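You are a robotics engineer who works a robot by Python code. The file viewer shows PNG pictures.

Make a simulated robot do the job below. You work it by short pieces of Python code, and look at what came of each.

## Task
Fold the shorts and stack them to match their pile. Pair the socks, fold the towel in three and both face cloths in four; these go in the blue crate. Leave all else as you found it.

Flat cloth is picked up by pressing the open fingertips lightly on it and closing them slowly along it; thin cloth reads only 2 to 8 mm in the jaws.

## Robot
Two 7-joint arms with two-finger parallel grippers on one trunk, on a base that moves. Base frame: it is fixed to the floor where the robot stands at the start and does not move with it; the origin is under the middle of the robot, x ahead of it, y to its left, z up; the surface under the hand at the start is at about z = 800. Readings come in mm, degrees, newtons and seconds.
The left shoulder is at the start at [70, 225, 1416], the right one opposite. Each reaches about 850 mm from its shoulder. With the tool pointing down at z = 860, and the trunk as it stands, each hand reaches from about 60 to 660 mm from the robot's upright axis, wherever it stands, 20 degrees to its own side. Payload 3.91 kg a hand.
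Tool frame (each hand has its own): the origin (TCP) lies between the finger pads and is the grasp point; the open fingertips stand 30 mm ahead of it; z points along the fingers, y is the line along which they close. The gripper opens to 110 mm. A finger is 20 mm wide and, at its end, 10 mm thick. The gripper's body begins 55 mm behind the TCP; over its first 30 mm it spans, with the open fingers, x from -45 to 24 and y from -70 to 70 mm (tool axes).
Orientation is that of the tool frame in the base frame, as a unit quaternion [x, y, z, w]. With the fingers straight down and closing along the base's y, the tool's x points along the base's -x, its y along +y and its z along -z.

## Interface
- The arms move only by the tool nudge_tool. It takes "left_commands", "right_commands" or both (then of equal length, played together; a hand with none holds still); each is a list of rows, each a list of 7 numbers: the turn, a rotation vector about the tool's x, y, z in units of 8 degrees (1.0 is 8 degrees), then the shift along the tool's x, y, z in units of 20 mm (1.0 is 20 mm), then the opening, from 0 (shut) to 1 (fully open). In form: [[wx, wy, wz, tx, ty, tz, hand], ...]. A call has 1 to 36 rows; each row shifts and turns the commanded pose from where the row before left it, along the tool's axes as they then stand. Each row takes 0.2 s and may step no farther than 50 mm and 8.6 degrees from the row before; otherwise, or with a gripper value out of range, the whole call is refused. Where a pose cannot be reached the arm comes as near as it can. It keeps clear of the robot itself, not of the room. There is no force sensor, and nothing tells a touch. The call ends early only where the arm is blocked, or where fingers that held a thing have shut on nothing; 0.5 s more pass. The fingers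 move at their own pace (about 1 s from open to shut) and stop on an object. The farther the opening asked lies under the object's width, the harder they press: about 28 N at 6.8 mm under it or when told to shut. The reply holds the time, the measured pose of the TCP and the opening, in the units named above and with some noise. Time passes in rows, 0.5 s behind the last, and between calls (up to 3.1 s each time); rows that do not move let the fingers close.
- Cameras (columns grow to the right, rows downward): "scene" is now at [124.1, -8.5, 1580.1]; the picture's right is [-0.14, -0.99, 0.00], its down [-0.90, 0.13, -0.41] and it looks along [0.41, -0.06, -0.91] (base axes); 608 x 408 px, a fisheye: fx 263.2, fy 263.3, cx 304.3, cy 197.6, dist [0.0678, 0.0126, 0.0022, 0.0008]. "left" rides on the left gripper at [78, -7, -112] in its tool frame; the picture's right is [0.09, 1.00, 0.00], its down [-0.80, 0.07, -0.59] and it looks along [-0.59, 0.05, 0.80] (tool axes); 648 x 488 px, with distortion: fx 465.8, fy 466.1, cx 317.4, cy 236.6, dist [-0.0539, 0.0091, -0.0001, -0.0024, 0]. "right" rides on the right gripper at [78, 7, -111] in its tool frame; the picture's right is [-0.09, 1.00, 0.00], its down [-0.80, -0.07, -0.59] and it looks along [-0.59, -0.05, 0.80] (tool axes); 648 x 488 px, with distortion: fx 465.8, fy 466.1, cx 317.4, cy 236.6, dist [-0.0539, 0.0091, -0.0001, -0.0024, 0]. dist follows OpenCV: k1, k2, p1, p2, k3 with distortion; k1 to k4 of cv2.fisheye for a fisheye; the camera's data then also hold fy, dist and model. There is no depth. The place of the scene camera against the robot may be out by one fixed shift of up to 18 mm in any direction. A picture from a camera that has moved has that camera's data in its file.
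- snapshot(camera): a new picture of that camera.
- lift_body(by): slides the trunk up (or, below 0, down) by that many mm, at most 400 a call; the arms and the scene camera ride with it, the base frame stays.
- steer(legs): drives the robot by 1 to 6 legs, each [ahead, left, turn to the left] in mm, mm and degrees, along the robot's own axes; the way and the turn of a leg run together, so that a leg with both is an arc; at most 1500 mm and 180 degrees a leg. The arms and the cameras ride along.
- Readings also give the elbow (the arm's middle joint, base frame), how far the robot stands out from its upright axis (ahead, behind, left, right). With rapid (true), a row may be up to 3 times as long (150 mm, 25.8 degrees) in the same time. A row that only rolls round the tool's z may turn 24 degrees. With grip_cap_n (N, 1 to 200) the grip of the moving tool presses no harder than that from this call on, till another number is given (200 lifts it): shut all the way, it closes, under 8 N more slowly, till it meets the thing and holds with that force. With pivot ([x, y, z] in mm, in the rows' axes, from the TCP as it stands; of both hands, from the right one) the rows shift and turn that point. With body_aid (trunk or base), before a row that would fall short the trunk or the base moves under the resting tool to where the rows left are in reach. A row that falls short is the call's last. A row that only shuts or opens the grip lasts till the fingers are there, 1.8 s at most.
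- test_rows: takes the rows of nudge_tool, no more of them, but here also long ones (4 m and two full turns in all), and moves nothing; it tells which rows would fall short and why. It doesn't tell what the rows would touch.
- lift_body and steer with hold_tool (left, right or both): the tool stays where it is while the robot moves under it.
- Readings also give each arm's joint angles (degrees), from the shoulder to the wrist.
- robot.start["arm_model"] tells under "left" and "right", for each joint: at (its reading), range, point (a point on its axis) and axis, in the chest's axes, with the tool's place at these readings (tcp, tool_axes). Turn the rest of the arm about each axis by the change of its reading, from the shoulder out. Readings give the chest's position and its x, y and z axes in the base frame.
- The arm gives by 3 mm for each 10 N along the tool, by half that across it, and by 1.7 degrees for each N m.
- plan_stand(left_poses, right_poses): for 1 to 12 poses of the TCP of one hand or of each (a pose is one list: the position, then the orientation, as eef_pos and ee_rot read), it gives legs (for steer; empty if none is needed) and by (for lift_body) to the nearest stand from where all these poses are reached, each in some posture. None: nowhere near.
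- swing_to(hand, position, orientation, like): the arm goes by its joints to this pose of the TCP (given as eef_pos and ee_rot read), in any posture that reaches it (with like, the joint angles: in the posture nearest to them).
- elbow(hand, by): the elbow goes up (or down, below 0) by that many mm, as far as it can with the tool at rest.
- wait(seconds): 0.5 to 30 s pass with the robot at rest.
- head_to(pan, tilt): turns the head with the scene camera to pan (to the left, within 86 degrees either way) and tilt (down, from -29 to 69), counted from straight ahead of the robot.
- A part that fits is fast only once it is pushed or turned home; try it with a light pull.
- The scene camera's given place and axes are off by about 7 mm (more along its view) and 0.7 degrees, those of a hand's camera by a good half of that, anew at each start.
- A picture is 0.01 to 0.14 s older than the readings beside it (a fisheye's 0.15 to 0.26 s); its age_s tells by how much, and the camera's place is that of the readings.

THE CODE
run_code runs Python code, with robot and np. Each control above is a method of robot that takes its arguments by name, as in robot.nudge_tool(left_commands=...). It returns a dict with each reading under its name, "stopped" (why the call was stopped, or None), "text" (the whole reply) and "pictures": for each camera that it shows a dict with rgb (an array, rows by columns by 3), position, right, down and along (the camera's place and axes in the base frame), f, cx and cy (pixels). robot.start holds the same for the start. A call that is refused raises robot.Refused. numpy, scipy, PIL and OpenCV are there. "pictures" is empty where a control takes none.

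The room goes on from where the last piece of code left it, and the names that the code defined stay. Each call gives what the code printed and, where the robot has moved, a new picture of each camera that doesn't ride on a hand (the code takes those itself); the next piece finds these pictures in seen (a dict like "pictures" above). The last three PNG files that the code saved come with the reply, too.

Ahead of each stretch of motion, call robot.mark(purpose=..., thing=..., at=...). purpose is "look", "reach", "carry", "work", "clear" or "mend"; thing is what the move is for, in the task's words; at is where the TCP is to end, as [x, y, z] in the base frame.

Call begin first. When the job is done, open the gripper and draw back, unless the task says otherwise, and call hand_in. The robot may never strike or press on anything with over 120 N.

Request:
begin()

```text
The code runs in /workdir/runs/start0.
time: 0.0
left_eef_pos: [331.5, 371.3, 953.0]
left_ee_rot: [-0.001, 1.0, 0.0, 0.0]
left_opening: 110.0
left_joint angles: [-13.7, -8.3, 29.3, 112.7, -2.7, -96.6, -27.6]
left_elbow: [16.0, 192.0, 1122.0]
right_eef_pos: [441.5, -40.5, 992.2]
right_ee_rot: [0.0, 1.0, -0.001, -0.001]
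right_opening: 110.0
right_joint angles: [6.2, -3.5, -25.7, 96.1, -2.0, -103.2, 27.8]
right_elbow: [120.1, -198.0, 1121.0]
trunk travel left (down, up): [-911.0, 29.0]
robot x, y, heading: [0.9, -1.7, 0.0]
stands out: [490.0, 260.0, 440.0, 280.0]
chest position: [3.5, 1.2, 1415.8]
chest axes: [[1.0, 0.0, -0.0025], [0.0, 1.0, -0.0009], [0.0025, 0.0009, 1.0]]
head pan, tilt: [-8.0, 65.5]
at 0 s; pictures: scene
```

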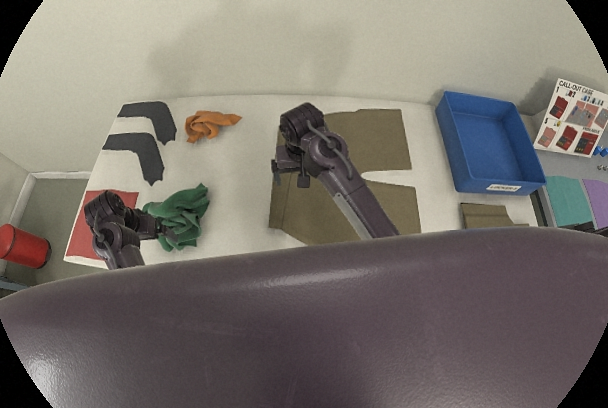

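```python
import cv2, json
from PIL import Image
print(robot.start.keys())
for k,v in robot.start.items():
    if k not in ('pictures','text'): print(k, v)
p=robot.start['pictures']['scene']
print({k:v for k,v in p.items() if k!='rgb'})
def save(p,name,s=2,crop=None):
    im=p['rgb'] if isinstance(p,dict) else p
    if crop: im=im[crop[1]:crop[3],crop[0]:crop[2]]
    im=cv2.resize(im,None,fx=s,fy=s,interpolation=cv2.INTER_CUBIC)
    Image.fromarray(im).save(name)
save(p,'s0.png',3)
L=robot.snapshot(camera='left'); R=robot.snapshot(camera='right')
print(L['text'])
save(L['pictures']['left'],'l0.png',1.5); save(R['pictures']['right'],'r0.png',1.5)
```

```text
dict_keys(['stopped', 'text', 'time', 'left_eef_pos', 'left_ee_rot', 'left_opening', 'left_joint angles', 'left_elbow', 'right_eef_pos', 'right_ee_rot', 'right_opening', 'right_joint angles', 'right_elbow', 'trunk travel left (down, up)', 'robot x, y, heading', 'stands out', 'chest position', 'chest axes', 'head pan, tilt', 'pictures', 'arm_model'])
stopped None
time 0.0
left_eef_pos [331.5, 371.3, 953.0]
left_ee_rot [-0.001, 1.0, 0.0, 0.0]
left_opening 110.0
left_joint angles [-13.7, -8.3, 29.3, 112.7, -2.7, -96.6, -27.6]
left_elbow [16.0, 192.0, 1122.0]
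right_eef_pos [441.5, -40.5, 992.2]
right_ee_rot [0.0, 1.0, -0.001, -0.001]
right_opening 110.0
right_joint angles [6.2, -3.5, -25.7, 96.1, -2.0, -103.2, 27.8]
right_elbow [120.1, -198.0, 1121.0]
trunk travel left (down, up) [-911.0, 29.0]
robot x, y, heading [0.9, -1.7, 0.0]
stands out [490.0, 260.0, 440.0, 280.0]
chest position [3.5, 1.2, 1415.8]
chest axes [[1.0, 0.0, -0.0025], [0.0, 1.0, -0.0009], [0.0025, 0.0009, 1.0]]
head pan, tilt [-8.0, 65.5]
arm_model {'left': {'at': [-13.67, -8.25, 29.29, 112.65, -2.68, -96.59, -27.56], 'range': [[-66.0, 170.0], [-23.0, 147.0], [-147.0, 147.0], [2.0, 144.0], [-84.0, 84.0], [-115.0, 115.0], [-172.0, 172.0]], 'point': [[66.5, 153.8, 0.5], [66.5, 223.8, 0.5], [45.7, 211.0, -86.1], [13.7, 190.7, -293.6], [259.9, 334.8, -279.3], [325.8, 369.4, -270.3], [326.1, 369.5, -325.3]], 'axis': [[0.0, -1.0, -0.0009], [0.9722, 0.0002, -0.234], [0.2316, 0.1427, 0.9623], [0.5049, -0.8631, 0.0065], [-0.1066, -0.0549, 0.9928], [0.4643, -0.8857, 0.0009], [-0.005, -0.0016, 1.0]], 'slides': [False, False, False, False, False, False, False], 'tcp': [326.8, 369.7, -460.3], 'tool_axes': [[-1.0, -0.0017, -0.005], [-0.0017, 1.0, 0.0016], [0.005, 0.0016, -1.0]]}, 'right': {'at': [6.23, -3.48, -25.65, 96.07, -2.01, -103.15, 27.82], 'range': [[-66.0, 170.0], [-23.0, 147.0], [-147.0, 147.0], [2.0, 144.0], [-84.0, 84.0], [-115.0, 115.0], [-172.0, 172.0]], 'point': [[66.5, -156.2, 0.2], [66.5, -226.2, 0.2], [76.5, -220.7, -89.1], [117.6, -199.1, -294.9], [371.4, -76.4, -248.6], [435.9, -42.3, -231.3], [436.1, -42.3, -286.3]], 'axis': [[0.0, -1.0, -0.0009], [-0.9938, 0.0001, -0.1109], [0.1107, 0.0616, -0.9919], [0.4363, -0.8998, -0.0072], [0.2046, 0.1069, -0.973], [0.4668, -0.8844, 0.0009], [0.0035, 0.0008, -1.0]], 'slides': [False, False, False, False, False,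 False, False], 'tcp': [436.6, -42.2, -421.3], 'tool_axes': [[-1.0, 0.0, -0.0035], [0.0, 1.0, 0.0008], [0.0035, 0.0008, -1.0]]}}
{'position': array([ 124.1,   -8.5, 1580.1]), 'right': array([-0.1391, -0.9903,  0.0012]), 'down': array([-0.9024,  0.1262, -0.412 ]), 'along': array([ 0.4078, -0.0584, -0.9112]), 'f': 263.2, 'cx': 304.3, 'cy': 197.6, 'fy': 263.3, 'dist': array([0.0678, 0.0126, 0.0022, 0.0008]), 'model': 'fisheye', 'age_s': 0.184}
taken
at 0 s; pictures: s0.png, l0.png, r0.png
```

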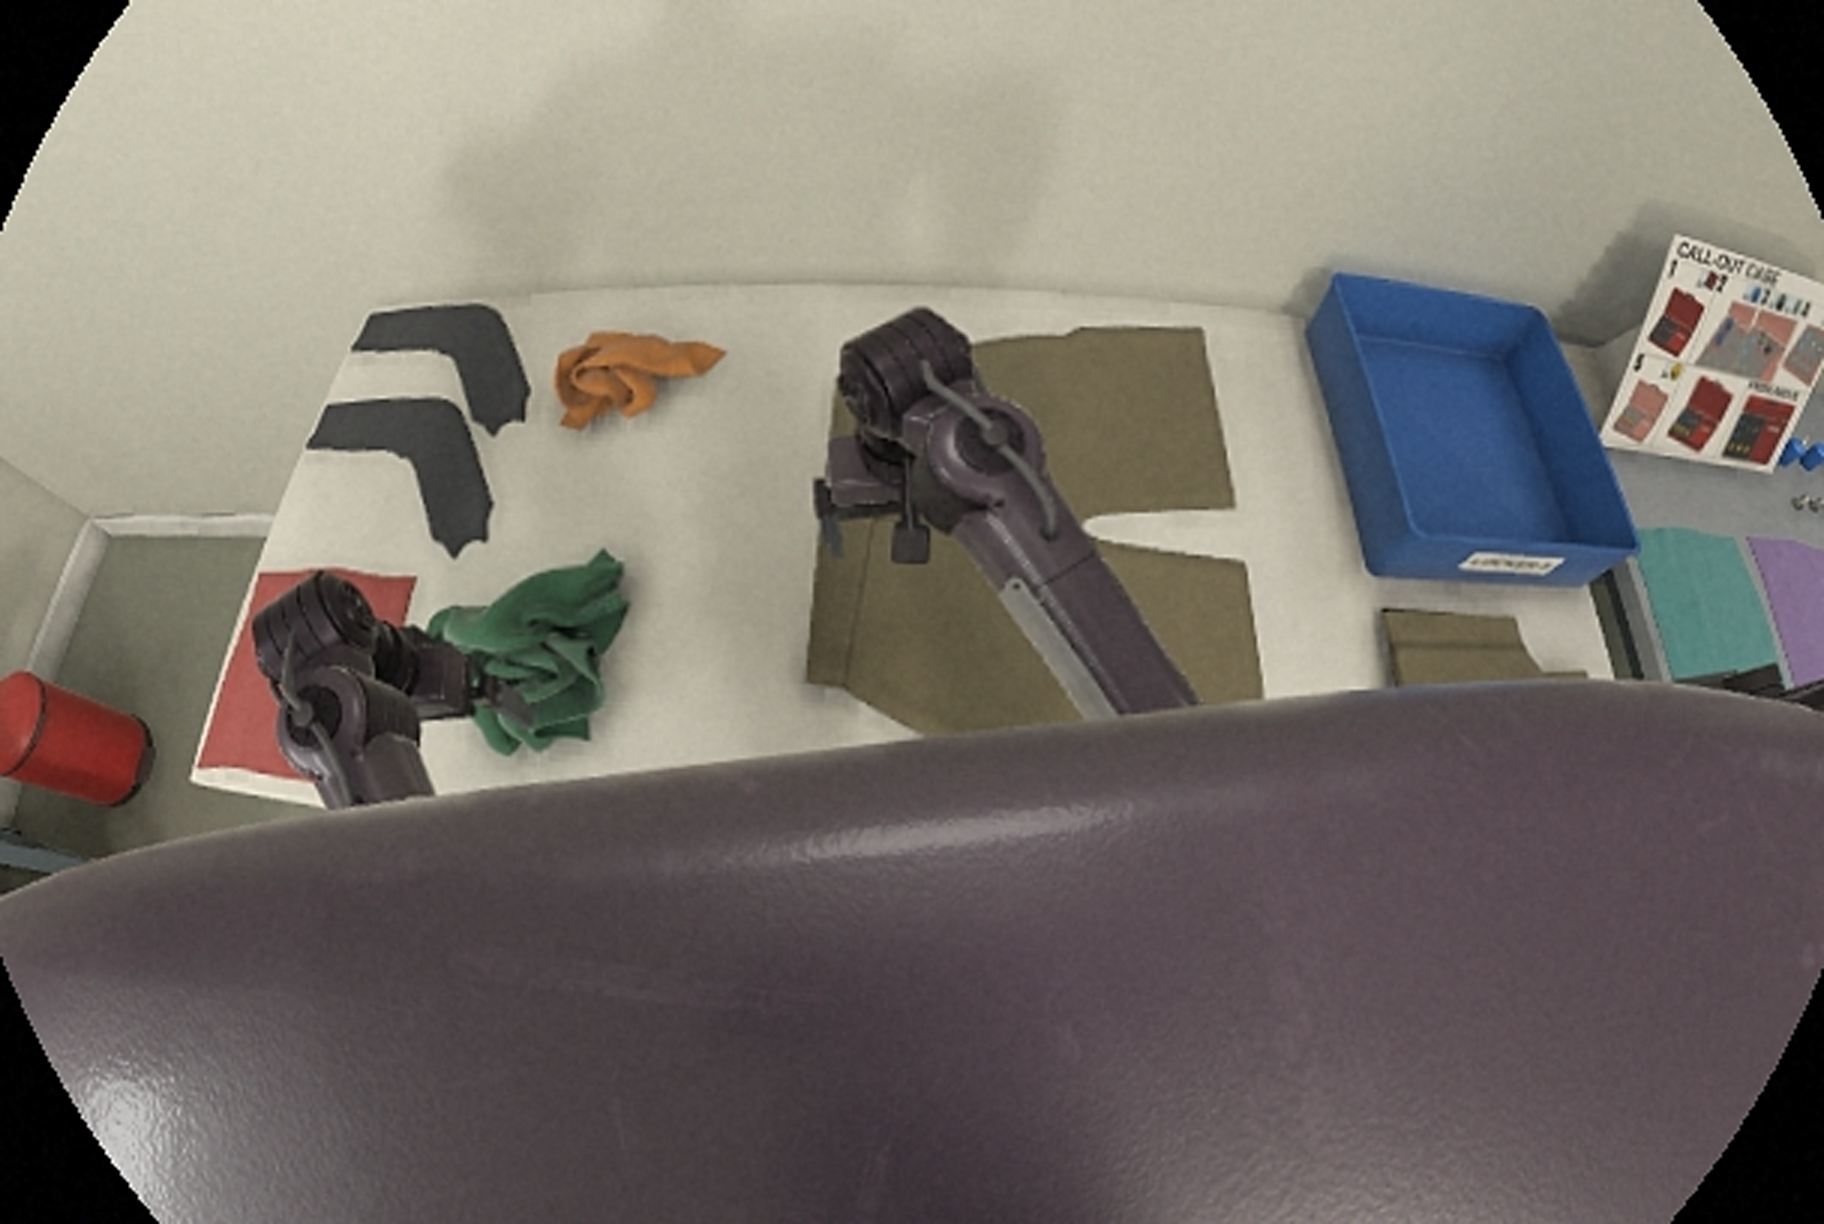

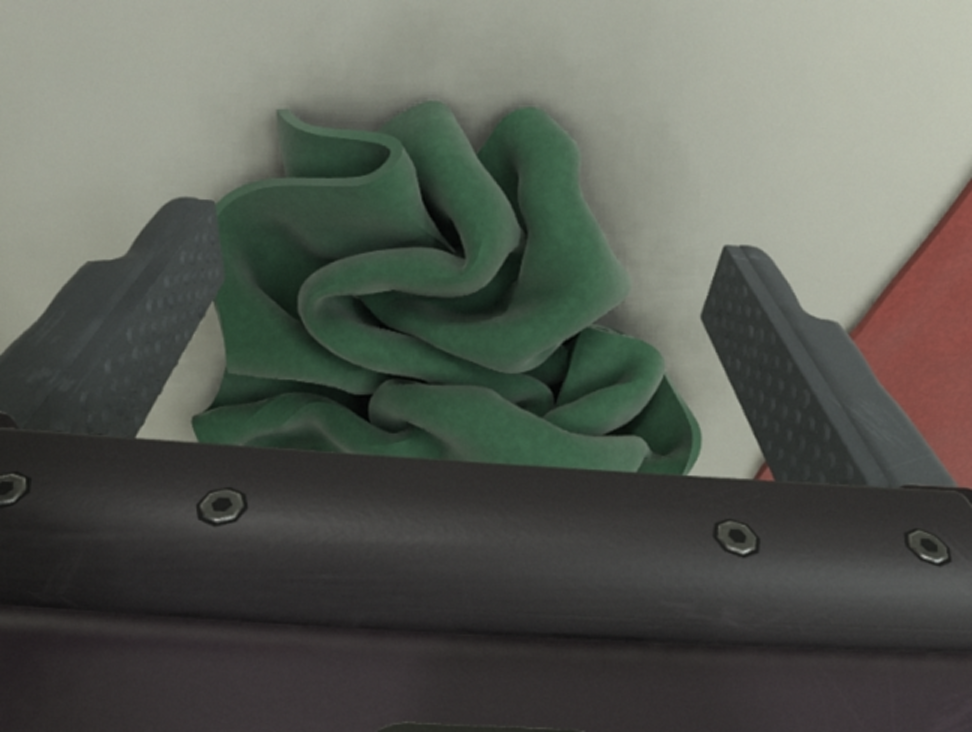

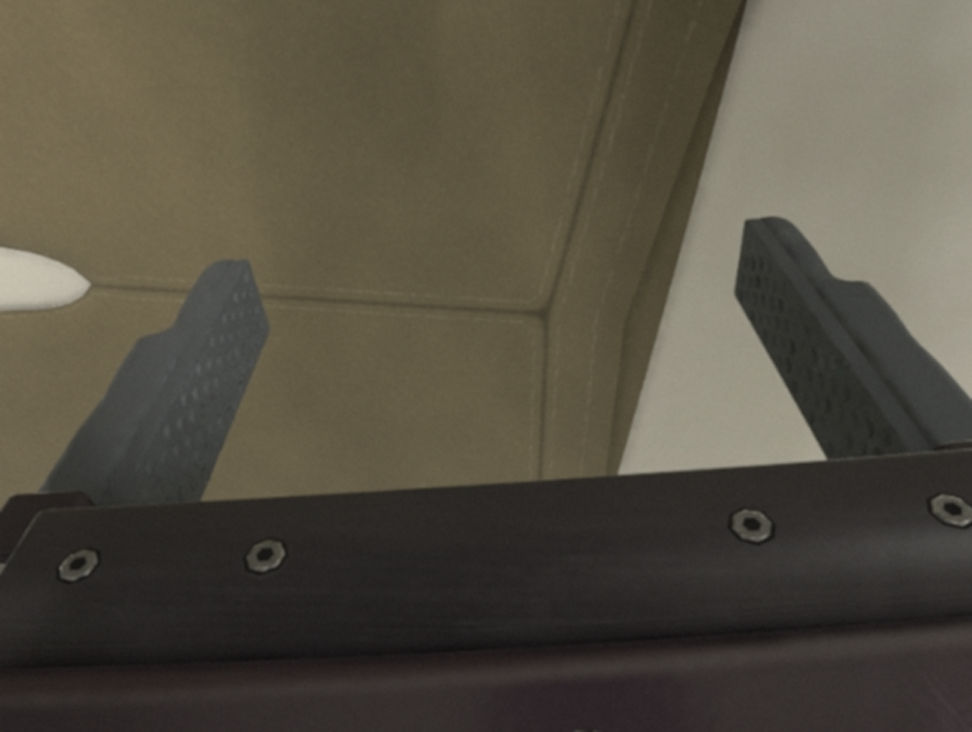

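```python
from scipy.spatial.transform import Rotation as Rot, Slerp
def K(p): return np.array([[p['f'],0,p['cx']],[0,p.get('fy',p['f']),p['cy']],[0,0,1.]])
def Rm(p):
    M=np.array([p['right'],p['down'],p['along']],float)
    u,s,vt=np.linalg.svd(M); return u@vt
def proj(p,P):
    P=np.asarray(P,float).reshape(-1,3)
    c=(P-np.array(p['position']))@Rm(p).T
    d=np.array(p['dist'],float)
    if p.get('model')=='fisheye':
        r=np.hypot(c[:,0],c[:,1]); th=np.arctan2(r,c[:,2])
        td=th*(1+d[0]*th**2+d[1]*th**4+d[2]*th**6+d[3]*th**8)
        s=td/np.maximum(r,1e-9)
        x=c[:,0]*s;y=c[:,1]*s
    else:
        z=np.maximum(c[:,2],1e-3)
        a=c[:,0]/z;b=c[:,1]/z;r2=a*a+b*b
        k=1+d[0]*r2+d[1]*r2**2+d[4]*r2**3
        x=a*k+2*d[2]*a*b+d[3]*(r2+2*a*a); y=b*k+d[2]*(r2+2*b*b)+2*d[3]*a*b
        bad=(c[:,2]<1)|(r2>1.5); x[bad]=1e4;y[bad]=1e4
    return np.c_[p['f']*x+p['cx'],p.get('fy',p['f'])*y+p['cy']]
def ray(p,uv):
    uv=np.asarray(uv,float).reshape(-1,1,2)
    d=np.array(p['dist'],float)
    if p.get('model')=='fisheye':
        n=cv2.fisheye.undistortPoints(uv,K(p),d).reshape(-1,2)
    else:
        n=cv2.undistortPoints(uv,K(p),d).reshape(-1,2)
    v=np.c_[n,np.ones(len(n))]@Rm(p)
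    return v/np.linalg.norm(v,axis=1)[:,None]
def unproj(p,uv,z=800):
    v=ray(p,uv);o=np.array(p['position'])
    return o+v*((z-o[2])/v[:,2])[:,None]
def tri(obs):
    A=np.zeros((3,3));b=np.zeros(3)
    for p,uv in obs:
        v=ray(p,uv)[0];M=np.eye(3)-np.outer(v,v);A+=M;b+=M@np.array(p['position'])
    X=np.linalg.solve(A,b)
    return X,[np.round(proj(p,X)[0]-uv,1) for p,uv in obs]
def top(p,name=None,xr=(100,800),yr=(-950,850),z=800,s=1.0,grid=100,pts=None,interp=cv2.INTER_CUBIC,gain=1.0):
    xs=np.arange(xr[1],xr[0],-1/s);ys=np.arange(yr[1],yr[0],-1/s)
    Y,X=np.meshgrid(ys,xs)
    uv=proj(p,np.c_[X.ravel(),Y.ravel(),np.full(X.size,z)]).reshape(*X.shape,2).astype(np.float32)
    im=cv2.remap(p['rgb'],uv[...,0],uv[...,1],interp)
    if gain!=1: im=np.clip(im.astype(float)*gain,0,255).astype(np.uint8)
    if grid:
        ov=im.copy()
        for x in range(int(np.ceil(xr[0]/grid))*grid,int(xr[1])+1,grid):
            r=int(round((xr[1]-x)*s));cv2.line(ov,(0,r),(im.shape[1],r),(0,255,255),1)
        for y in range(int(np.ceil(yr[0]/grid))*grid,int(yr[1])+1,grid):
            c=int(round((yr[1]-y)*s));cv2.line(ov,(c,0),(c,im.shape[0]),(0,255,255),1)
        im=cv2.addWeighted(im,0.75,ov,0.25,0)
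        for x in range(int(np.ceil(xr[0]/grid))*grid,int(xr[1])+1,grid):
            r=int(round((xr[1]-x)*s));cv2.putText(im,str(x),(2,r-2),0,0.4,(255,255,0),1)
        for y in range(int(np.ceil(yr[0]/grid))*grid,int(yr[1])+1,grid):
            c=int(round((yr[1]-y)*s));cv2.putText(im,str(y),(c+2,12),0,0.4,(255,255,0),1)
    if pts is not None:
        for q in pts: cv2.circle(im,(int(round((yr[1]-q[1])*s)),int(round((xr[1]-q[0])*s))),4,(255,0,255),1)
    if name: Image.fromarray(im).save(name)
    return im
S0=robot.start['pictures']['scene'];L0=L['pictures']['left'];R0=R['pictures']['right']
top(S0,'t0.png',xr=(50,850),yr=(-1000,850))
top(R0,'t1.png',xr=(200,700),yr=(-400,200),s=1.5,grid=50)
print({k:v for k,v in R0.items() if k!='rgb'})
print(tri([(S0,(1083/3,527/3)),(R0,(90/1.5,287/1.5))]))
```

```text
{'position': array([ 362.4,  -33.1, 1103.3]), 'right': array([ 0.0894,  0.996 , -0.0018]), 'down': array([ 0.8014, -0.0709,  0.594 ]), 'along': array([ 0.5915, -0.0545, -0.8045]), 'f': 465.8, 'cx': 317.4, 'cy': 236.6, 'fy': 466.1, 'dist': array([-0.0539,  0.0091, -0.0001, -0.0024,  0.    ]), 'model': 'radial', 'age_s': 0.027}
(array([ 549.64299909, -276.80870255,  756.32838445]), [array([0. , 0.3]), array([0.2, 1. ])])
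at 0 s; pictures: t0.png, t1.png
```

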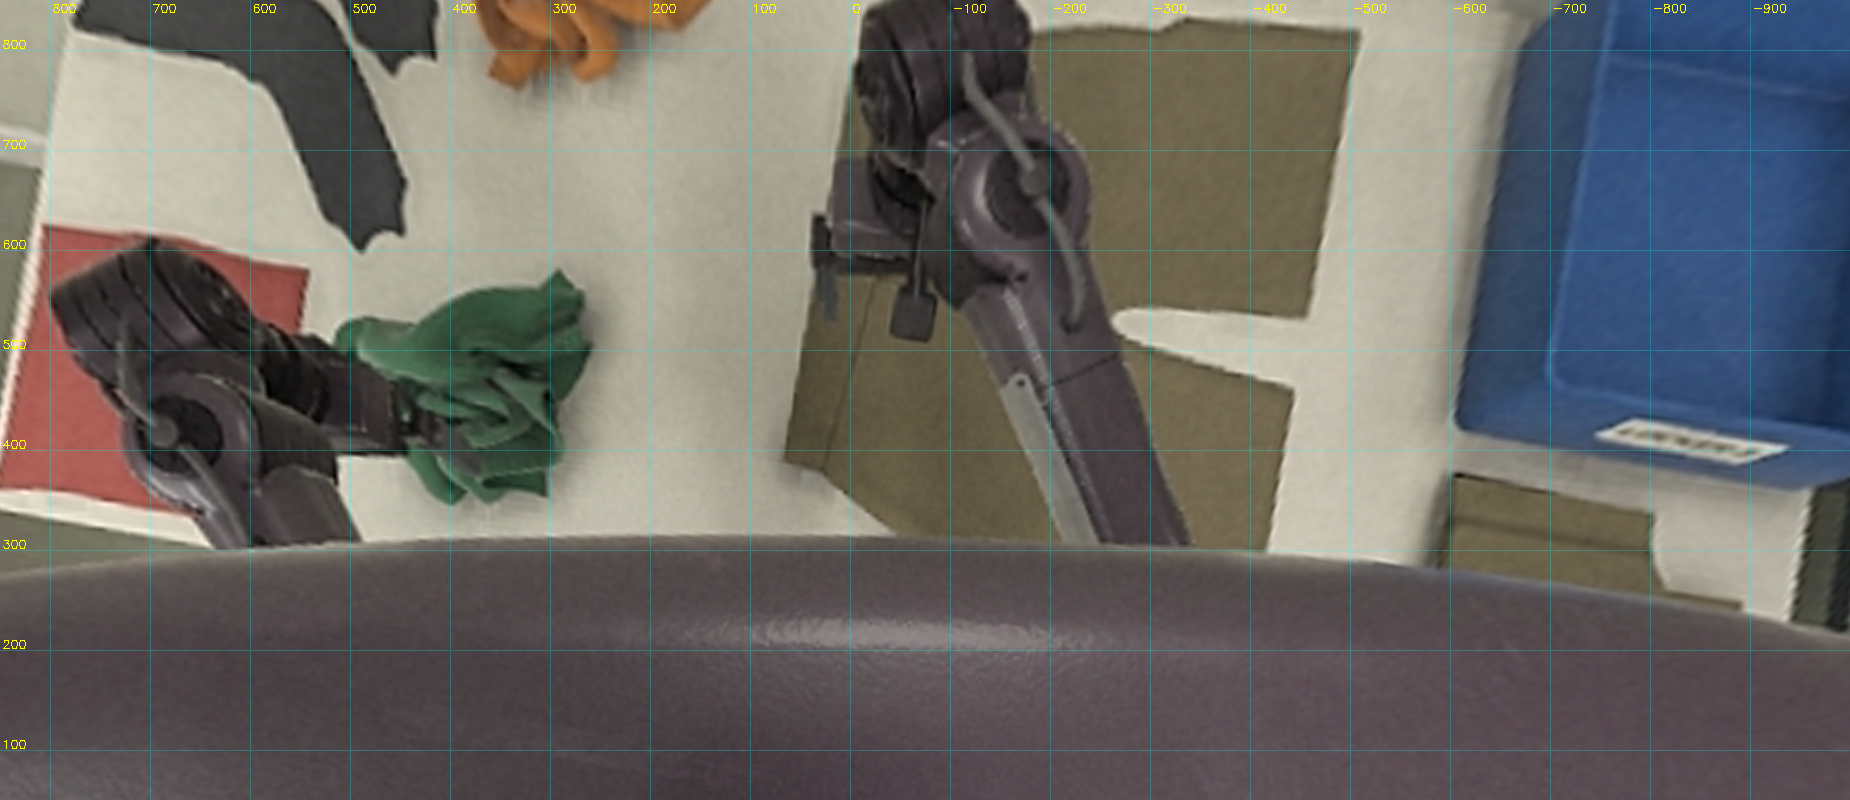

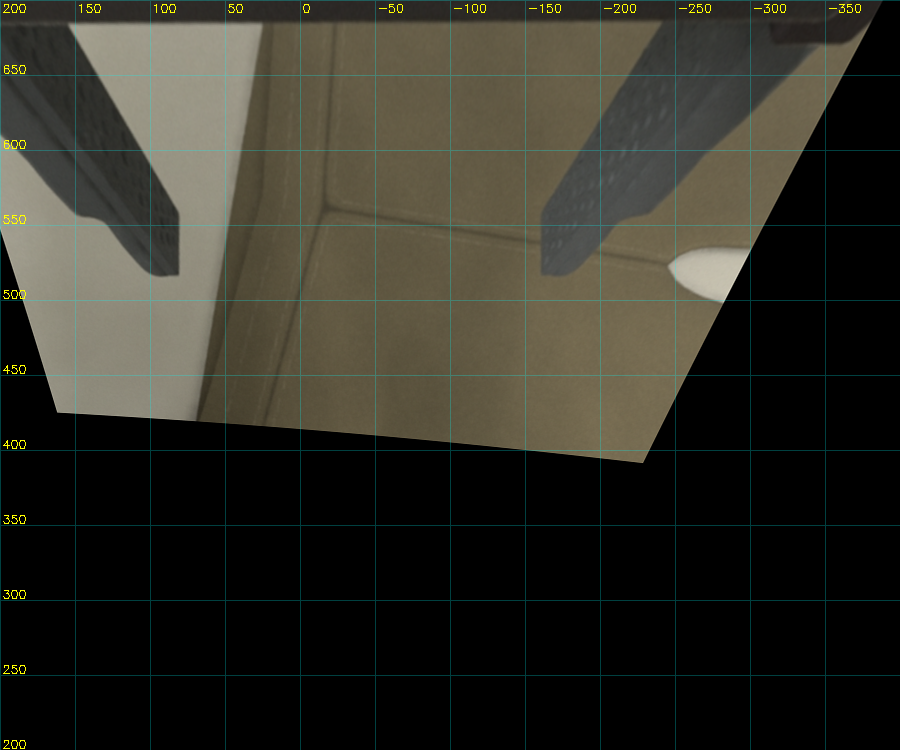

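```python
top(S0,'t0.png',xr=(150,1150),yr=(-1300,950),s=0.85)
save(S0,'c1.png',7,crop=(420,70,608,250))
save(S0,'c2.png',7,crop=(50,85,260,280))
```

```text
at 0 s; pictures: t0.png, c1.png, c2.png
```

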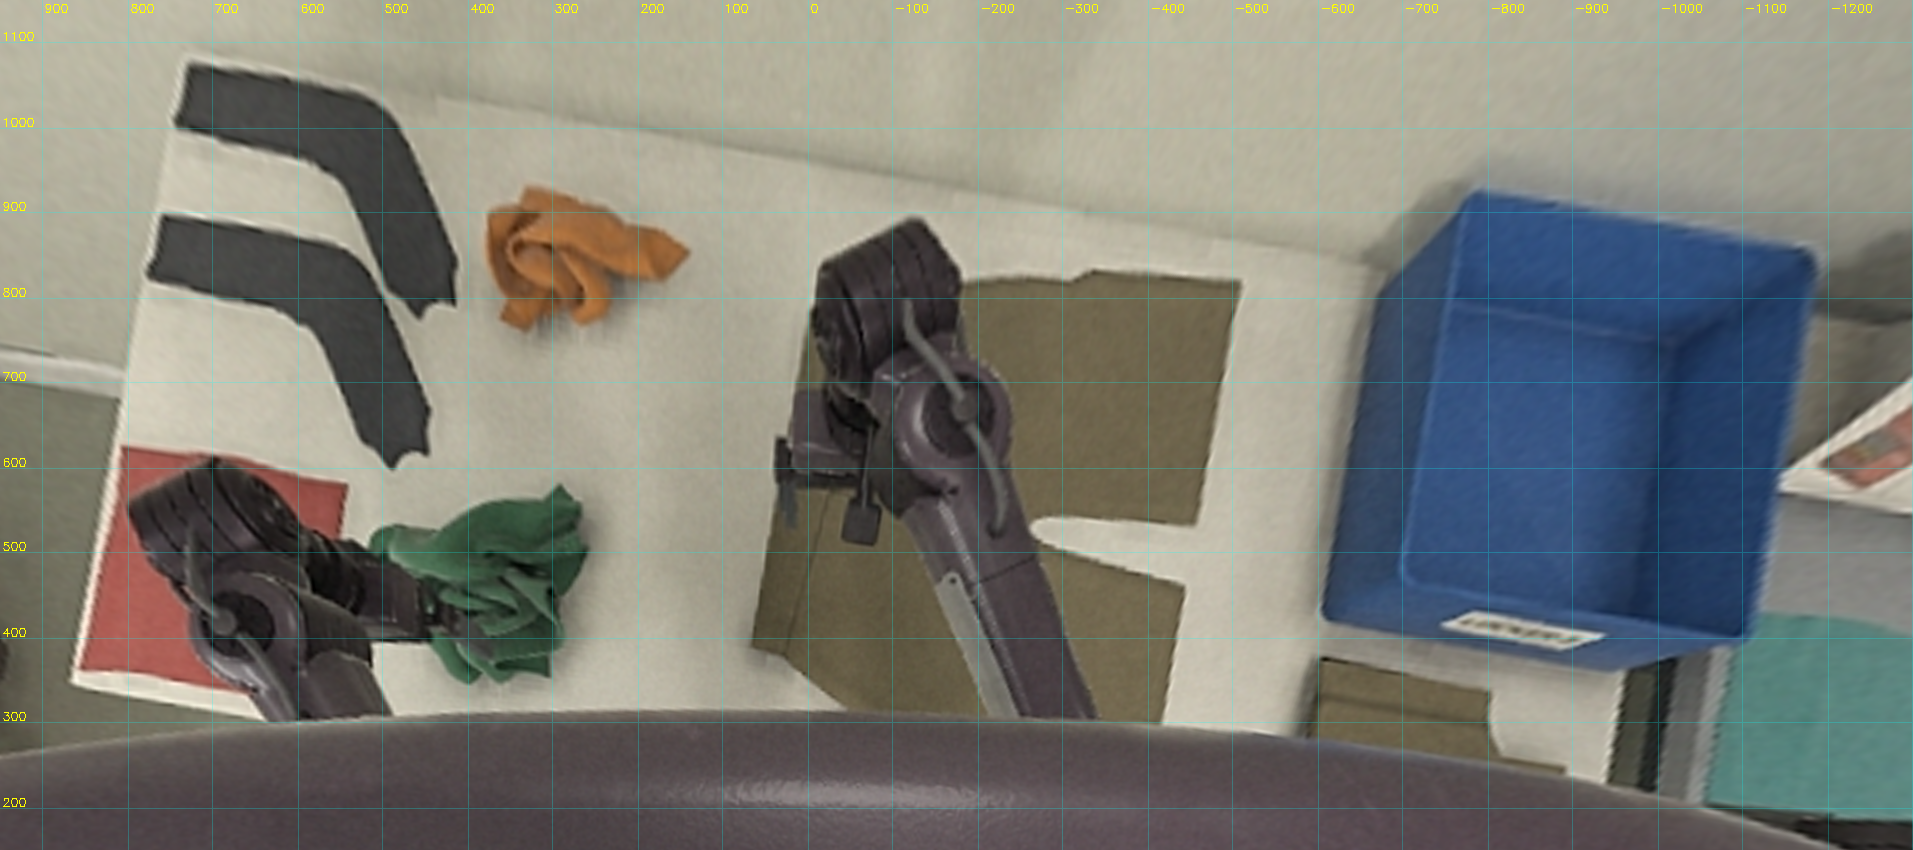

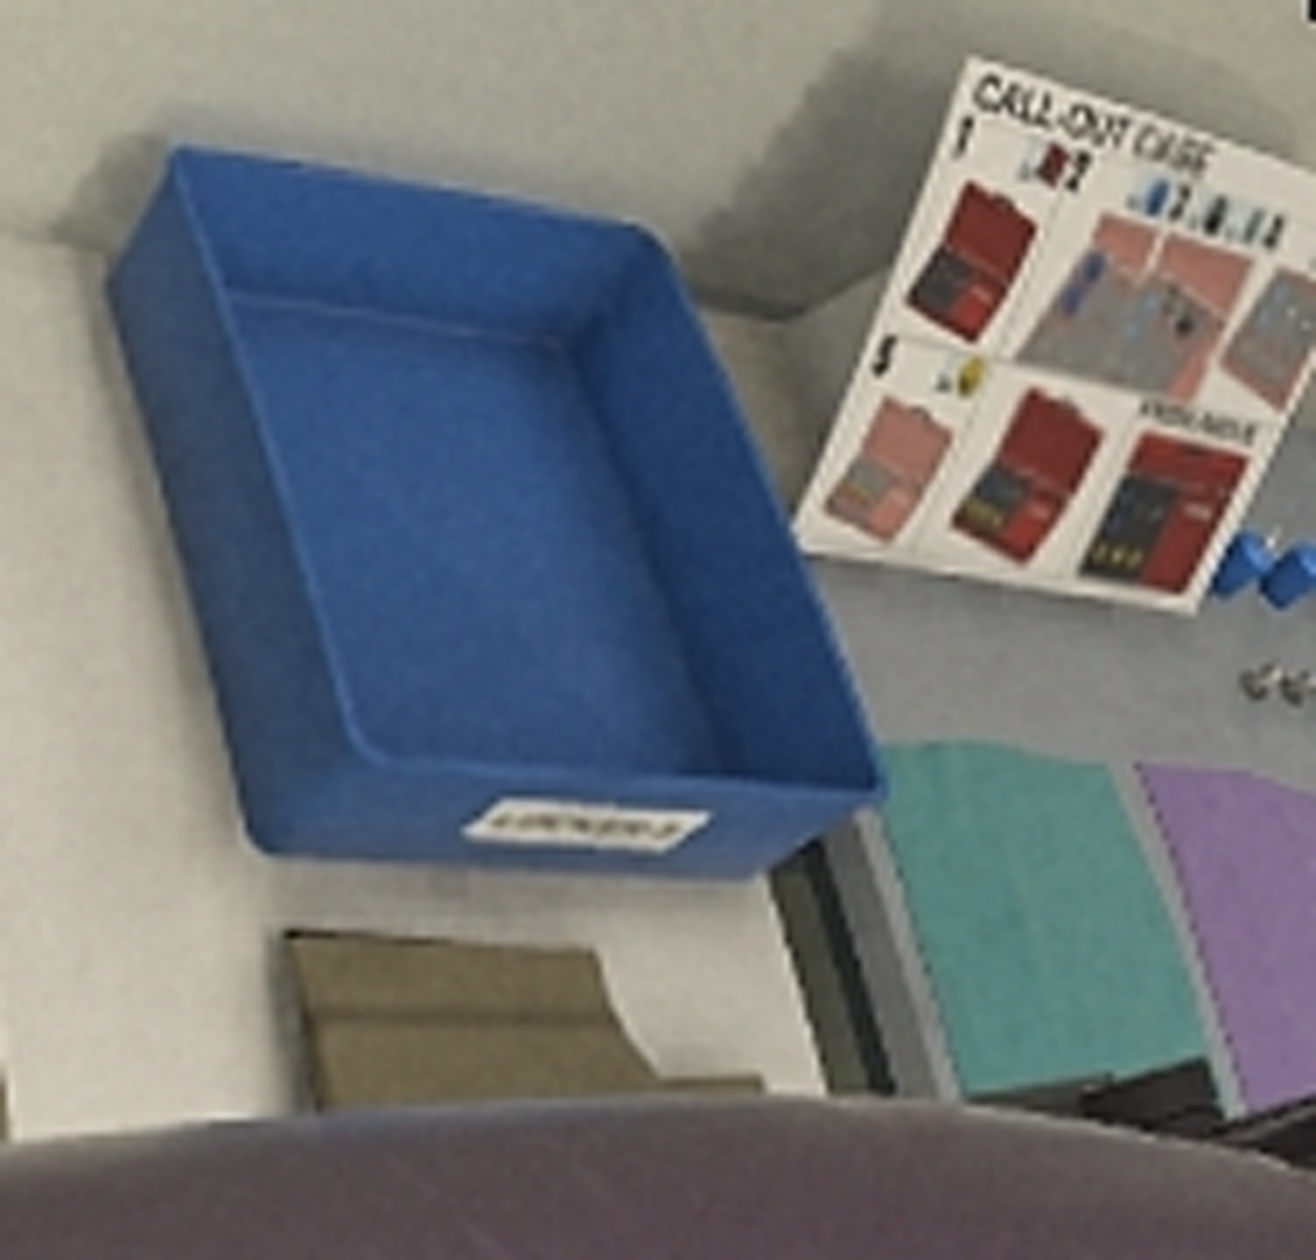

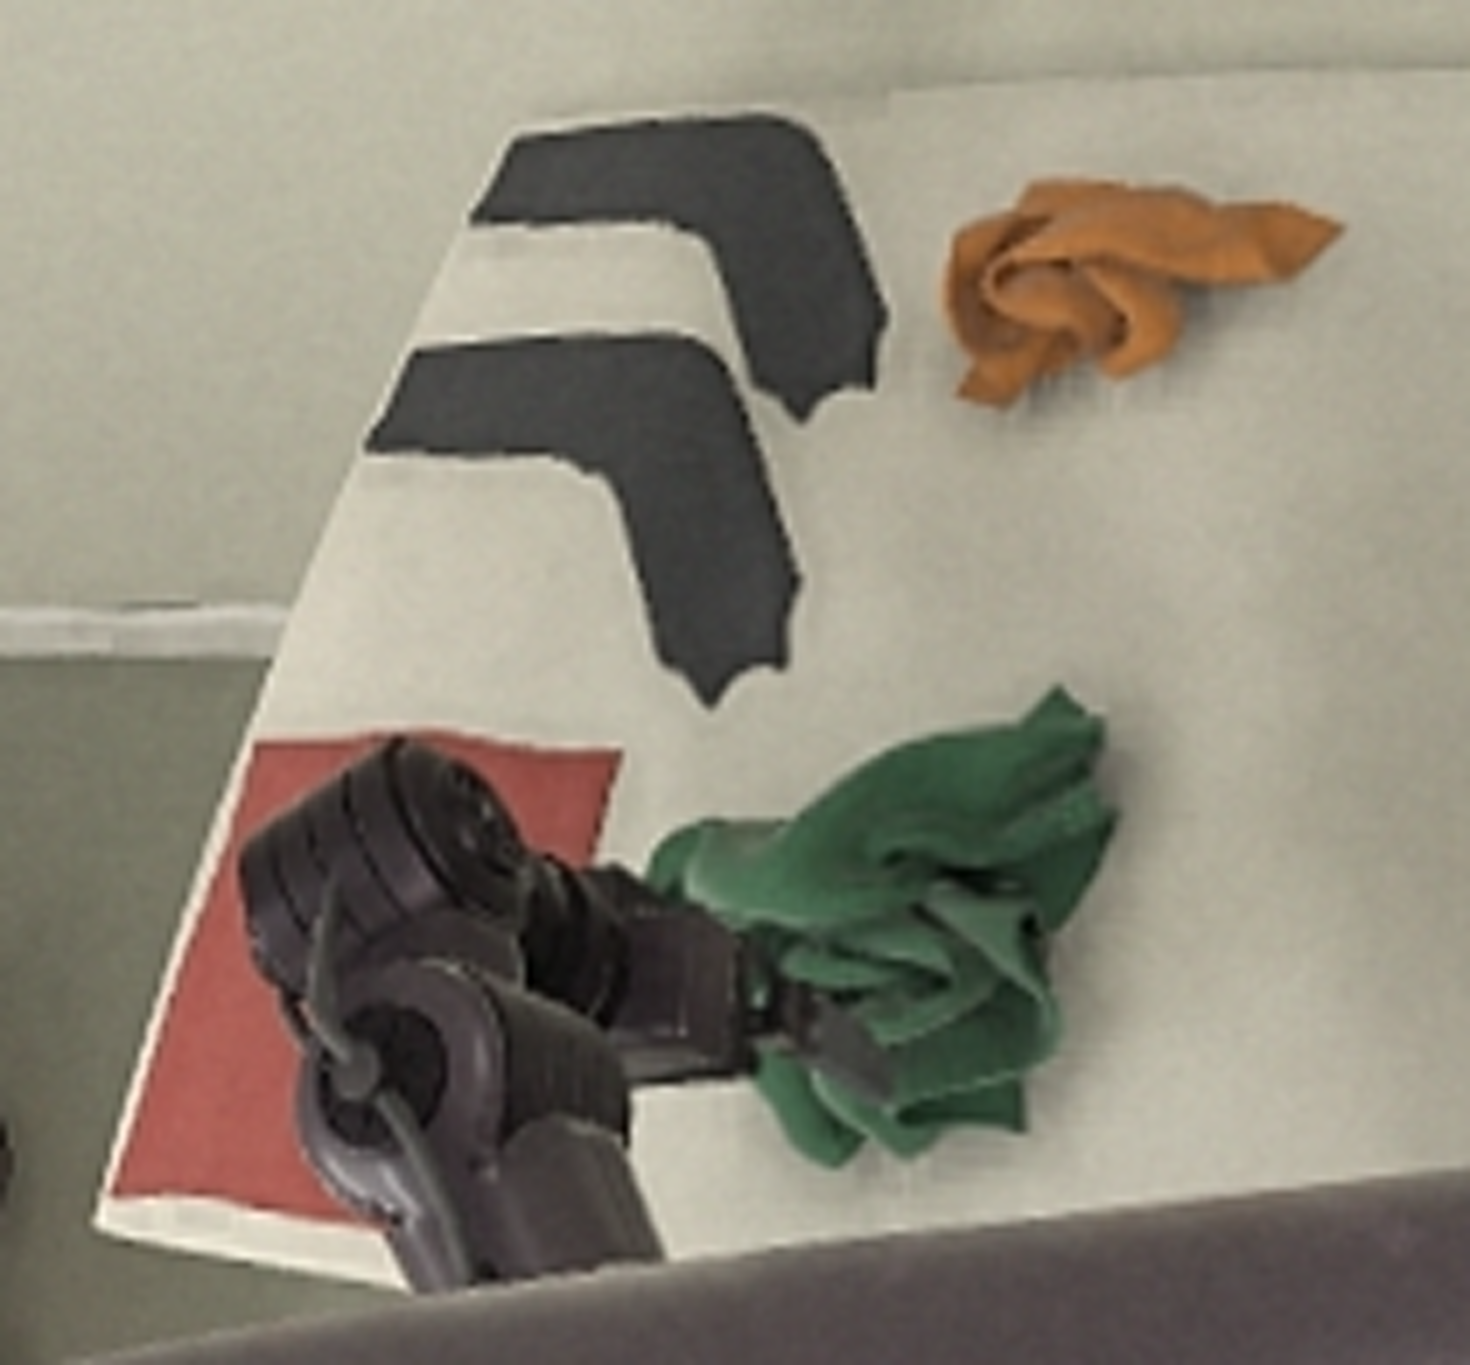

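```python
print('bin',unproj(S0,[(45,255),(50,245),(40,266)],0))
print('floor corner',unproj(S0,[(35,178),(88,178),(8,270)],0))
TA=np.radians(-10.0)
RT=Rot.from_euler('z',TA).as_matrix()
def T2B(p): return RT@np.array(p,float)
def B2T(p): return np.asarray(p,float)@RT
for n,uv in dict(fl=(190/3,782/3),bl=(370/3,305/3),bm=(900/3,285/3),br=(1290/3,315/3),r1=(1590/3,588/3),r2=(1613/3,678/3)).items():
    print(n,B2T(unproj(S0,[uv],800))[0].round())
qd=[0,1,0,0]
for x in (700,750,800,850,900):
    for tilt in (0,30,45,60):
        q=(Rot.from_euler('y',-tilt,degrees=True)*Rot.from_quat(qd)).as_quat()
        try:
            r=robot.plan_stand(right_poses=[[x,-225,830,*q]])
            print(x,tilt,{k:v for k,v in r.items() if k not in('pictures',)})
        except Exception as e: print(x,tilt,e)
```

```text
bin [[ 622.66510649 1985.97770181    0.        ]
 [ 702.32740315 1944.52911117    0.        ]
 [ 535.33917385 2027.34647446    0.        ]]
floor corner [[1387.64096217 2393.89512671    0.        ]
 [1259.43021668 1654.4781204     0.        ]
 [ 513.29147899 2465.03517147    0.        ]]
fl [188. 910. 800.]
bl [951. 911. 800.]
bm [943.  59. 800.]
br [ 937. -507.  800.]
r1 [ 516. -888.  800.]
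r2 [ 388. -884.  800.]
700 0 {'stopped': None, 'text': 'legs: [[150.0, 0.0, 0.0]]\nby: -200.0', 'legs': [[150.0, 0.0, 0.0]], 'by': -200.0}
700 30 {'stopped': None, 'text': 'legs: [[75.0, 0.0, 0.0]]\nby: -200.0', 'legs': [[75.0, 0.0, 0.0]], 'by': -200.0}
700 45 {'stopped': None, 'text': 'legs: []\nby: -300.0', 'legs': [], 'by': -300.0}
700 60 {'stopped': None, 'text': 'legs: []\nby: -300.0', 'legs': [], 'by': -300.0}
750 0 {'stopped': None, 'text': 'legs: [[225.0, 75.0, 0.0]]\nby: -200.0', 'legs': [[225.0, 75.0, 0.0]], 'by': -200.0}
750 30 {'stopped': None, 'text': 'legs: [[75.0, 0.0, 0.0]]\nby: -300.0', 'legs': [[75.0, 0.0, 0.0]], 'by': -300.0}
750 45 {'stopped': None, 'text': 'legs: [[150.0, 0.0, 0.0]]\nby: -100.0', 'legs': [[150.0, 0.0, 0.0]], 'by': -100.0}
750 60 {'stopped': None, 'text': 'legs: [[75.0, 0.0, 0.0]]\nby: -200.0', 'legs': [[75.0, 0.0, 0.0]], 'by': -200.0}
800 0 {'stopped': None, 'text': 'legs: [[225.0, 75.0, 0.0]]\nby: -300.0', 'legs': [[225.0, 75.0, 0.0]], 'by': -300.0}
800 30 {'stopped': None, 'text': 'legs: [[225.0, 75.0, 0.0]]\nby: -100.0', 'legs': [[225.0, 75.0, 0.0]], 'by': -100.0}
800 45 {'stopped': None, 'text': 'legs: [[150.0, 0.0, 0.0]]\nby: -200.0', 'legs': [[150.0, 0.0, 0.0]], 'by': -200.0}
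800 60 {'stopped': None, 'text': 'legs: [[75.0, 0.0, 0.0]]\nby: -300.0', 'legs': [[75.0, 0.0, 0.0]], 'by': -300.0}
850 0 {'stopped': None, 'text': 'legs: [[150.0, 0.0, 0.0], [0.0, 0.0, 30.0]]\nby: -400.0', 'legs': [[150.0, 0.0, 0.0], [0.0, 0.0, 30.0]], 'by': -400.0}
850 30 {'stopped': None, 'text': 'legs: [[225.0, 75.0, 0.0]]\nby: -200.0', 'legs': [[225.0, 75.0, 0.0]], 'by': -200.0}
850 45 {'stopped': None, 'text': 'legs: [[150.0, 0.0, 0.0]]\nby: -300.0', 'legs': [[150.0, 0.0, 0.0]], 'by': -300.0}
850 60 {'stopped': None, 'text': 'legs: [[150.0, 0.0, 0.0]]\nby: -300.0', 'legs': [[150.0, 0.0, 0.0]], 'by': -300.0}
900 0 {'stopped': None, 'text': 'legs: [[150.0, -75.0, 0.0], [0.0, 0.0, 30.0]]\nby: -400.0', 'legs': [[150.0, -75.0, 0.0], [0.0, 0.0, 30.0]], 'by': -400.0}
900 30 {'stopped': None, 'text': 'legs: [[225.0, 75.0, 0.0]]\nby: -300.0', 'legs': [[225.0, 75.0, 0.0]], 'by': -300.0}
900 45 {'stopped': None, 'text': 'legs: [[225.0, 75.0, 0.0]]\nby: -300.0', 'legs': [[225.0, 75.0, 0.0]], 'by': -300.0}
900 60 {'stopped': None, 'text': 'legs: [[150.0, 0.0, 0.0]]\nby: -400.0', 'legs': [[150.0, 0.0, 0.0]], 'by': -400.0}
at 0 s; pictures: scene
```

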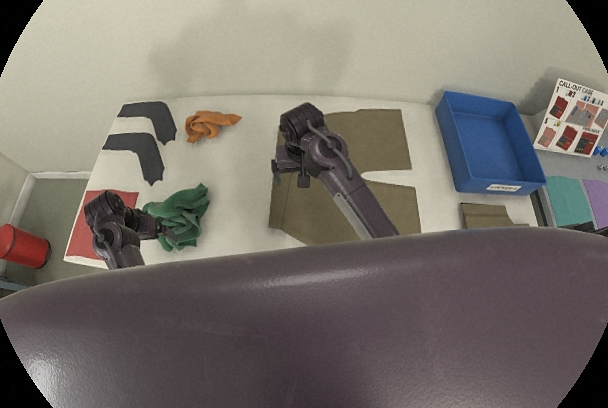

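```python
ST=dict(robot.start)
def upd(r):
    for k,v in r.items():
        if k not in ('pictures','text'): ST[k]=v
    return r
RD=Rot.from_quat([0,1,0,0]); RTr=Rot.from_matrix(RT)
def ori(yaw=0,tilt=0,roll=0,side=0):
    # table frame; fingers lean toward direction `yaw` by `tilt`; roll about tool z
    return Rot.from_euler('z',yaw,degrees=True)*Rot.from_euler('y',-tilt,degrees=True)*Rot.from_euler('x',side,degrees=True)*RD*Rot.from_euler('z',roll,degrees=True)
def cur(h):
    return B2T(ST[h+'_eef_pos']), RTr.inv()*Rot.from_quat(ST[h+'_ee_rot'])
OPEN={'left':110.,'right':110.}
def base():
    x,y,hd=ST['robot x, y, heading']; p=B2T([x,y,0]); return np.round([p[0],p[1],hd-np.degrees(TA)],1)
def status():
    for h in('left','right'):
        p,R=cur(h); print(h,p.round(1),'z',R.as_matrix()[:,2].round(2),'y',R.as_matrix()[:,1].round(2),'open',ST[h+'_opening'],'elb',B2T(ST[h+'_elbow']).round(),'q',np.round(ST[h+'_joint angles']))
    print('t',ST['time'],'base',base(),'chest z',ST['chest position'][2],'out',ST['stands out'],'stopped',ST['stopped'])
def tp(p):
    q=dict(p)
    for k in('position','right','down','along'): q[k]=B2T(p[k])
    return q
def snap(c): return tp(robot.snapshot(camera=c)['pictures'][c])
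def mark(purpose,thing,at): robot.mark(purpose=purpose,thing=thing,at=[float(a) for a in T2B(at).round(1)])
def rows_from(h,seq,start=None):
    p,R=start if start else cur(h); rows=[]
    for q,Q,o in seq:
        w=(R.inv()*Q).as_rotvec(degrees=True)/8; t=R.inv().apply(np.array(q,float)-p)/20
        rows.append([*map(float,w),*map(float,t),float(np.clip(o/110,0,1))]); p,R=np.array(q,float),Q
    return rows
def nsteps(a,b,v=40,w=8):
    return max(1,int(np.ceil(max(np.linalg.norm(np.array(b[0])-a[0])/v,np.degrees((a[1].inv()*b[1]).magnitude())/w)-1e-6)))
def seg(a,b,n,ease=False):
    out=[];rv=(a[1].inv()*b[1]).as_rotvec()
    for i in range(1,n+1):
        s=i/n
        if ease: s=0.5*s+0.5*(1-np.cos(np.pi*s))/2
        out.append((np.array(a[0],float)*(1-s)+np.array(b[0],float)*s,a[1]*Rot.from_rotvec(rv*s),a[2]*(1-s)+b[2]*s))
    return out
def here(h): 
    p,R=cur(h); return (p,R,OPEN[h])
def plan(L=None,R=None,v=40,w=8,start=None):
    # L,R: lists of waypoints (pos,Rot|None,open|None[,speed]); equal length if both
    H={h:x for h,x in(('left',L),('right',R)) if x}
    last={h:(start[h] if start else here(h)) for h in H}; out={h:[] for h in H}
    n=max(len(x) for x in H.values())
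    for i in range(n):
        tg={};k=1
        for h in H:
            wp=H[h][i] if i<len(H[h]) else None
            if wp is None: tg[h]=last[h]; continue
            tg[h]=(last[h][0] if wp[0] is None else np.array(wp[0],float),last[h][1] if wp[1] is None else wp[1],last[h][2] if wp[2] is None else wp[2])
            sp=wp[3] if len(wp)>3 else v
            k=max(k,-sp if sp<0 else 1,nsteps(last[h],tg[h],sp if sp>0 else 48,w))
        for h in H: out[h]+=seg(last[h],tg[h],k); last[h]=tg[h]
    return out
def test(P):
    kw={}
    for h,s in P.items():
        if len(s)>36:
            idx=np.unique(np.linspace(0,len(s)-1,36).round().astype(int)); s=[s[i] for i in idx]
        kw[h+'_commands']=rows_from(h,s)
    r=robot.test_rows(**kw); print('TEST',{h:len(s) for h,s in P.items()},r['text']); return r
def run(P,quiet=False,**kw):
    n=len(next(iter(P.values()))); nc=int(np.ceil(n/36)); m=int(np.ceil(n/nc))
    for i in range(0,n,m):
        a={h+'_commands':rows_from(h,s[i:i+m]) for h,s in P.items()}
        r=upd(robot.nudge_tool(**a,**kw))
        for h,s in P.items(): OPEN[h]=s[i:i+m][-1][2]
        errs={h:(cur(h)[0]-s[i:i+m][-1][0]).round(1) for h,s in P.items()}
        if r['stopped'] or max(np.linalg.norm(e) for e in errs.values())>12:
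            print('STOP',r['stopped'],errs); print(r['text']); return r
    if not quiet: print('err',errs); status()
    return r
# arm model
AM=robot.start['arm_model']
def fk(h,q):
    m=AM[h];T=np.eye(4);pts=[]
    for i in range(7):
        a=np.array(m['axis'][i]);a=a/np.linalg.norm(a);p=np.array(m['point'][i])
        pts.append(T[:3,:3]@p+T[:3,3])
        R=Rot.from_rotvec(a*np.radians(q[i]-m['at'][i])).as_matrix()
        G=np.eye(4);G[:3,:3]=R;G[:3,3]=p-R@p;T=T@G
    return T[:3,:3]@np.array(m['tcp'])+T[:3,3],T[:3,:3]@np.array(m['tool_axes']).T,pts
from scipy.optimize import least_squares
def ik(h,p,R,b=(0,0,0),cz=1416,q0=None,tries=1):
    Rb=Rot.from_euler('z',b[2],degrees=True)
    pc=Rb.inv().apply(np.array(p,float)-[b[0],b[1],cz])-[2.6,0,0];Rc=(Rb.inv()*R).as_matrix()
    rg=np.array(AM[h]['range']);lo=rg[:,0]+3;hi=rg[:,1]-3
    best=None
    for t in range(tries):
        s=np.clip(np.array(q0 if q0 is not None else ST[h+'_joint angles'],float)+(np.random.randn(7)*35 if t else 0),lo+.1,hi-.1)
        def f(q):
            a,B,_=fk(h,q); return np.r_[a-pc,Rot.from_matrix(B.T@Rc).as_rotvec()*300,(q-s)*0.003]
        r=least_squares(f,s,bounds=(lo,hi),max_nfev=60)
        e=np.linalg.norm(r.fun[:6])
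        if best is None or e<best[0]: best=(e,r.x)
        if e<1: break
    return round(best[0],1),best[1].round()
status()
for cz in (1416,1300,1200,1100):
    for tilt in (0,20,40):
        x=500
        while ik('right',[x+20,-225,800+30*np.cos(np.radians(tilt))],ori(0,tilt),cz=cz)[0]<2: x+=20
        print(cz,tilt,'tip reach',round(x+30*np.sin(np.radians(tilt))))
P=plan(R=[([230,-620,1100],ori(0,-10),None)]); test(P)
```

```text
left [262.  423.2 953. ] z [ 0.  0. -1.] y [-0.18  0.98  0.  ] open 110.0 elb [ -18.  192. 1122.] q [-14.  -8.  29. 113.  -3. -97. -28.]
right [441.8  36.8 992.2] z [-0. -0. -1.] y [-0.17  0.98 -0.  ] open 110.0 elb [ 153. -174. 1121.] q [   6.   -4.  -26.   96.   -2. -103.   28.]
t 0.0 base [ 1.2 -1.5 10. ] chest z 1415.8 out [490.0, 260.0, 440.0, 280.0] stopped None
1416 0 tip reach 600
1416 20 tip reach 650
1416 40 tip reach 699
1300 0 tip reach 660
1300 20 tip reach 730
1300 40 tip reach 779
1200 0 tip reach 700
1200 20 tip reach 770
1200 40 tip reach 819
1100 0 tip reach 500
1100 20 tip reach 790
1100 40 tip reach 859
TEST {'right': 18} right hand would fall short: row 3, 4, 5, 6, 7, 8, 9, 10, 11, 12, 13, 14, 15, 16, 17, 18 (row 3: the arm would meet the robot's body; short by 38.0 mm and 1.0 degrees; another posture of the arm reaches the last pose; with body_aid the robot looks for a place from which the rows are in reach)
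at 0 s; pictures: scene
```

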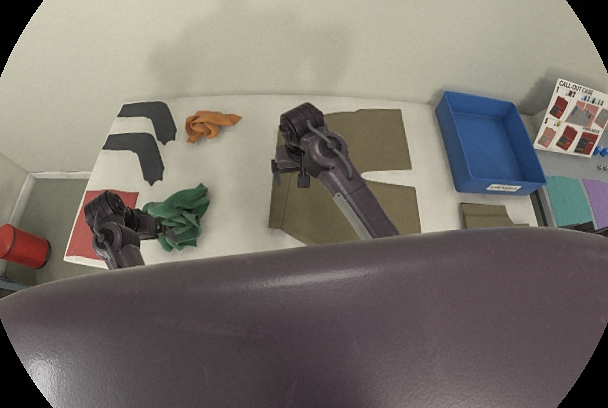

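```python
def steer_to(u,v,hd=0,**kw):
    b=base(); d=np.array([u-b[0],v-b[1]]); th=np.radians(hd-b[2])
    a=-np.radians(b[2])-th/2; c,s=np.cos(a),np.sin(a)
    k=1 if abs(th)<1e-4 else (th/2)/np.sin(th/2)
    leg=[float(k*(c*d[0]-s*d[1])),float(k*(s*d[0]+c*d[1])),float(hd-b[2])]
    t0=ST['time']; r=upd(robot.steer(legs=[leg],**kw)); print('leg',np.round(leg,1),'dt',round(ST['time']-t0,2)); status(); return r
mark('reach','shorts',[441,-155,992])
r=steer_to(-10,-125,0)
print(r['text'])
P=plan(R=[([430,-400,1030],ori(0,0),None),([250,-660,1100],ori(0,-10),None)]); test(P)
S1=snap('scene');R1=snap('right');L1=snap('left')
top(S1,'t0.png',xr=(150,1000),yr=(-1100,950),s=0.9)
```

```text
leg [ -21.9 -122.2  -10. ] dt 1.9
left [321.  246.  953.6] z [ 0.  0. -1.] y [-0.  1.  0.] open 110.0 elb [   6.   68. 1122.] q [-14.  -8.  29. 113.  -3. -97. -28.]
right [ 430.3 -166.   992.5] z [-0. -0. -1.] y [ 0.  1. -0.] open 110.0 elb [ 110. -322. 1121.] q [   6.   -4.  -26.   96.   -2. -103.   28.]
t 1.9 base [  -9.4 -123.5   -0.3] chest z 1415.8 out [490.0, 260.0, 440.0, 280.0] stopped None
time: 1.9
left_eef_pos: [358.8, 186.5, 953.6]
left_ee_rot: [0.087, 0.996, 0.0, 0.0]
left_opening: 110.0
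left_joint angles: [-13.6, -8.3, 29.3, 112.6, -2.7, -96.7, -27.6]
left_elbow: [18.0, 66.0, 1122.0]
right_eef_pos: [394.9, -238.2, 992.5]
right_ee_rot: [0.088, 0.996, 0.0, -0.001]
right_opening: 110.0
right_joint angles: [6.3, -3.5, -25.6, 96.1, -2.0, -103.3, 27.8]
right_elbow: [52.0, -336.0, 1121.0]
trunk travel left (down, up): [-911.0, 29.0]
robot x, y, heading: [-30.7, -120.0, -10.3]
stands out: [490.0, 260.0, 440.0, 280.0]
chest position: [-29.2, -120.7, 1415.8]
chest axes: [[0.9845, -0.1752, -0.0021], [0.1752, 0.9845, 0.0002], [0.002, -0.0006, 1.0]]
head pan, tilt: [-8.0, 65.5]
TEST {'right': 15} right hand would fall short: row 3, 4, 5, 6, 7, 8, 9, 10, 11, 12, 13, 14, 15 (row 3: the arm would meet the robot's body; short by 39.0 mm and 0.0 degrees; another posture of the arm reaches the last pose; with body_aid the robot looks for a place from which the rows are in reach)
at 2 s; pictures: scene, t0.png
```

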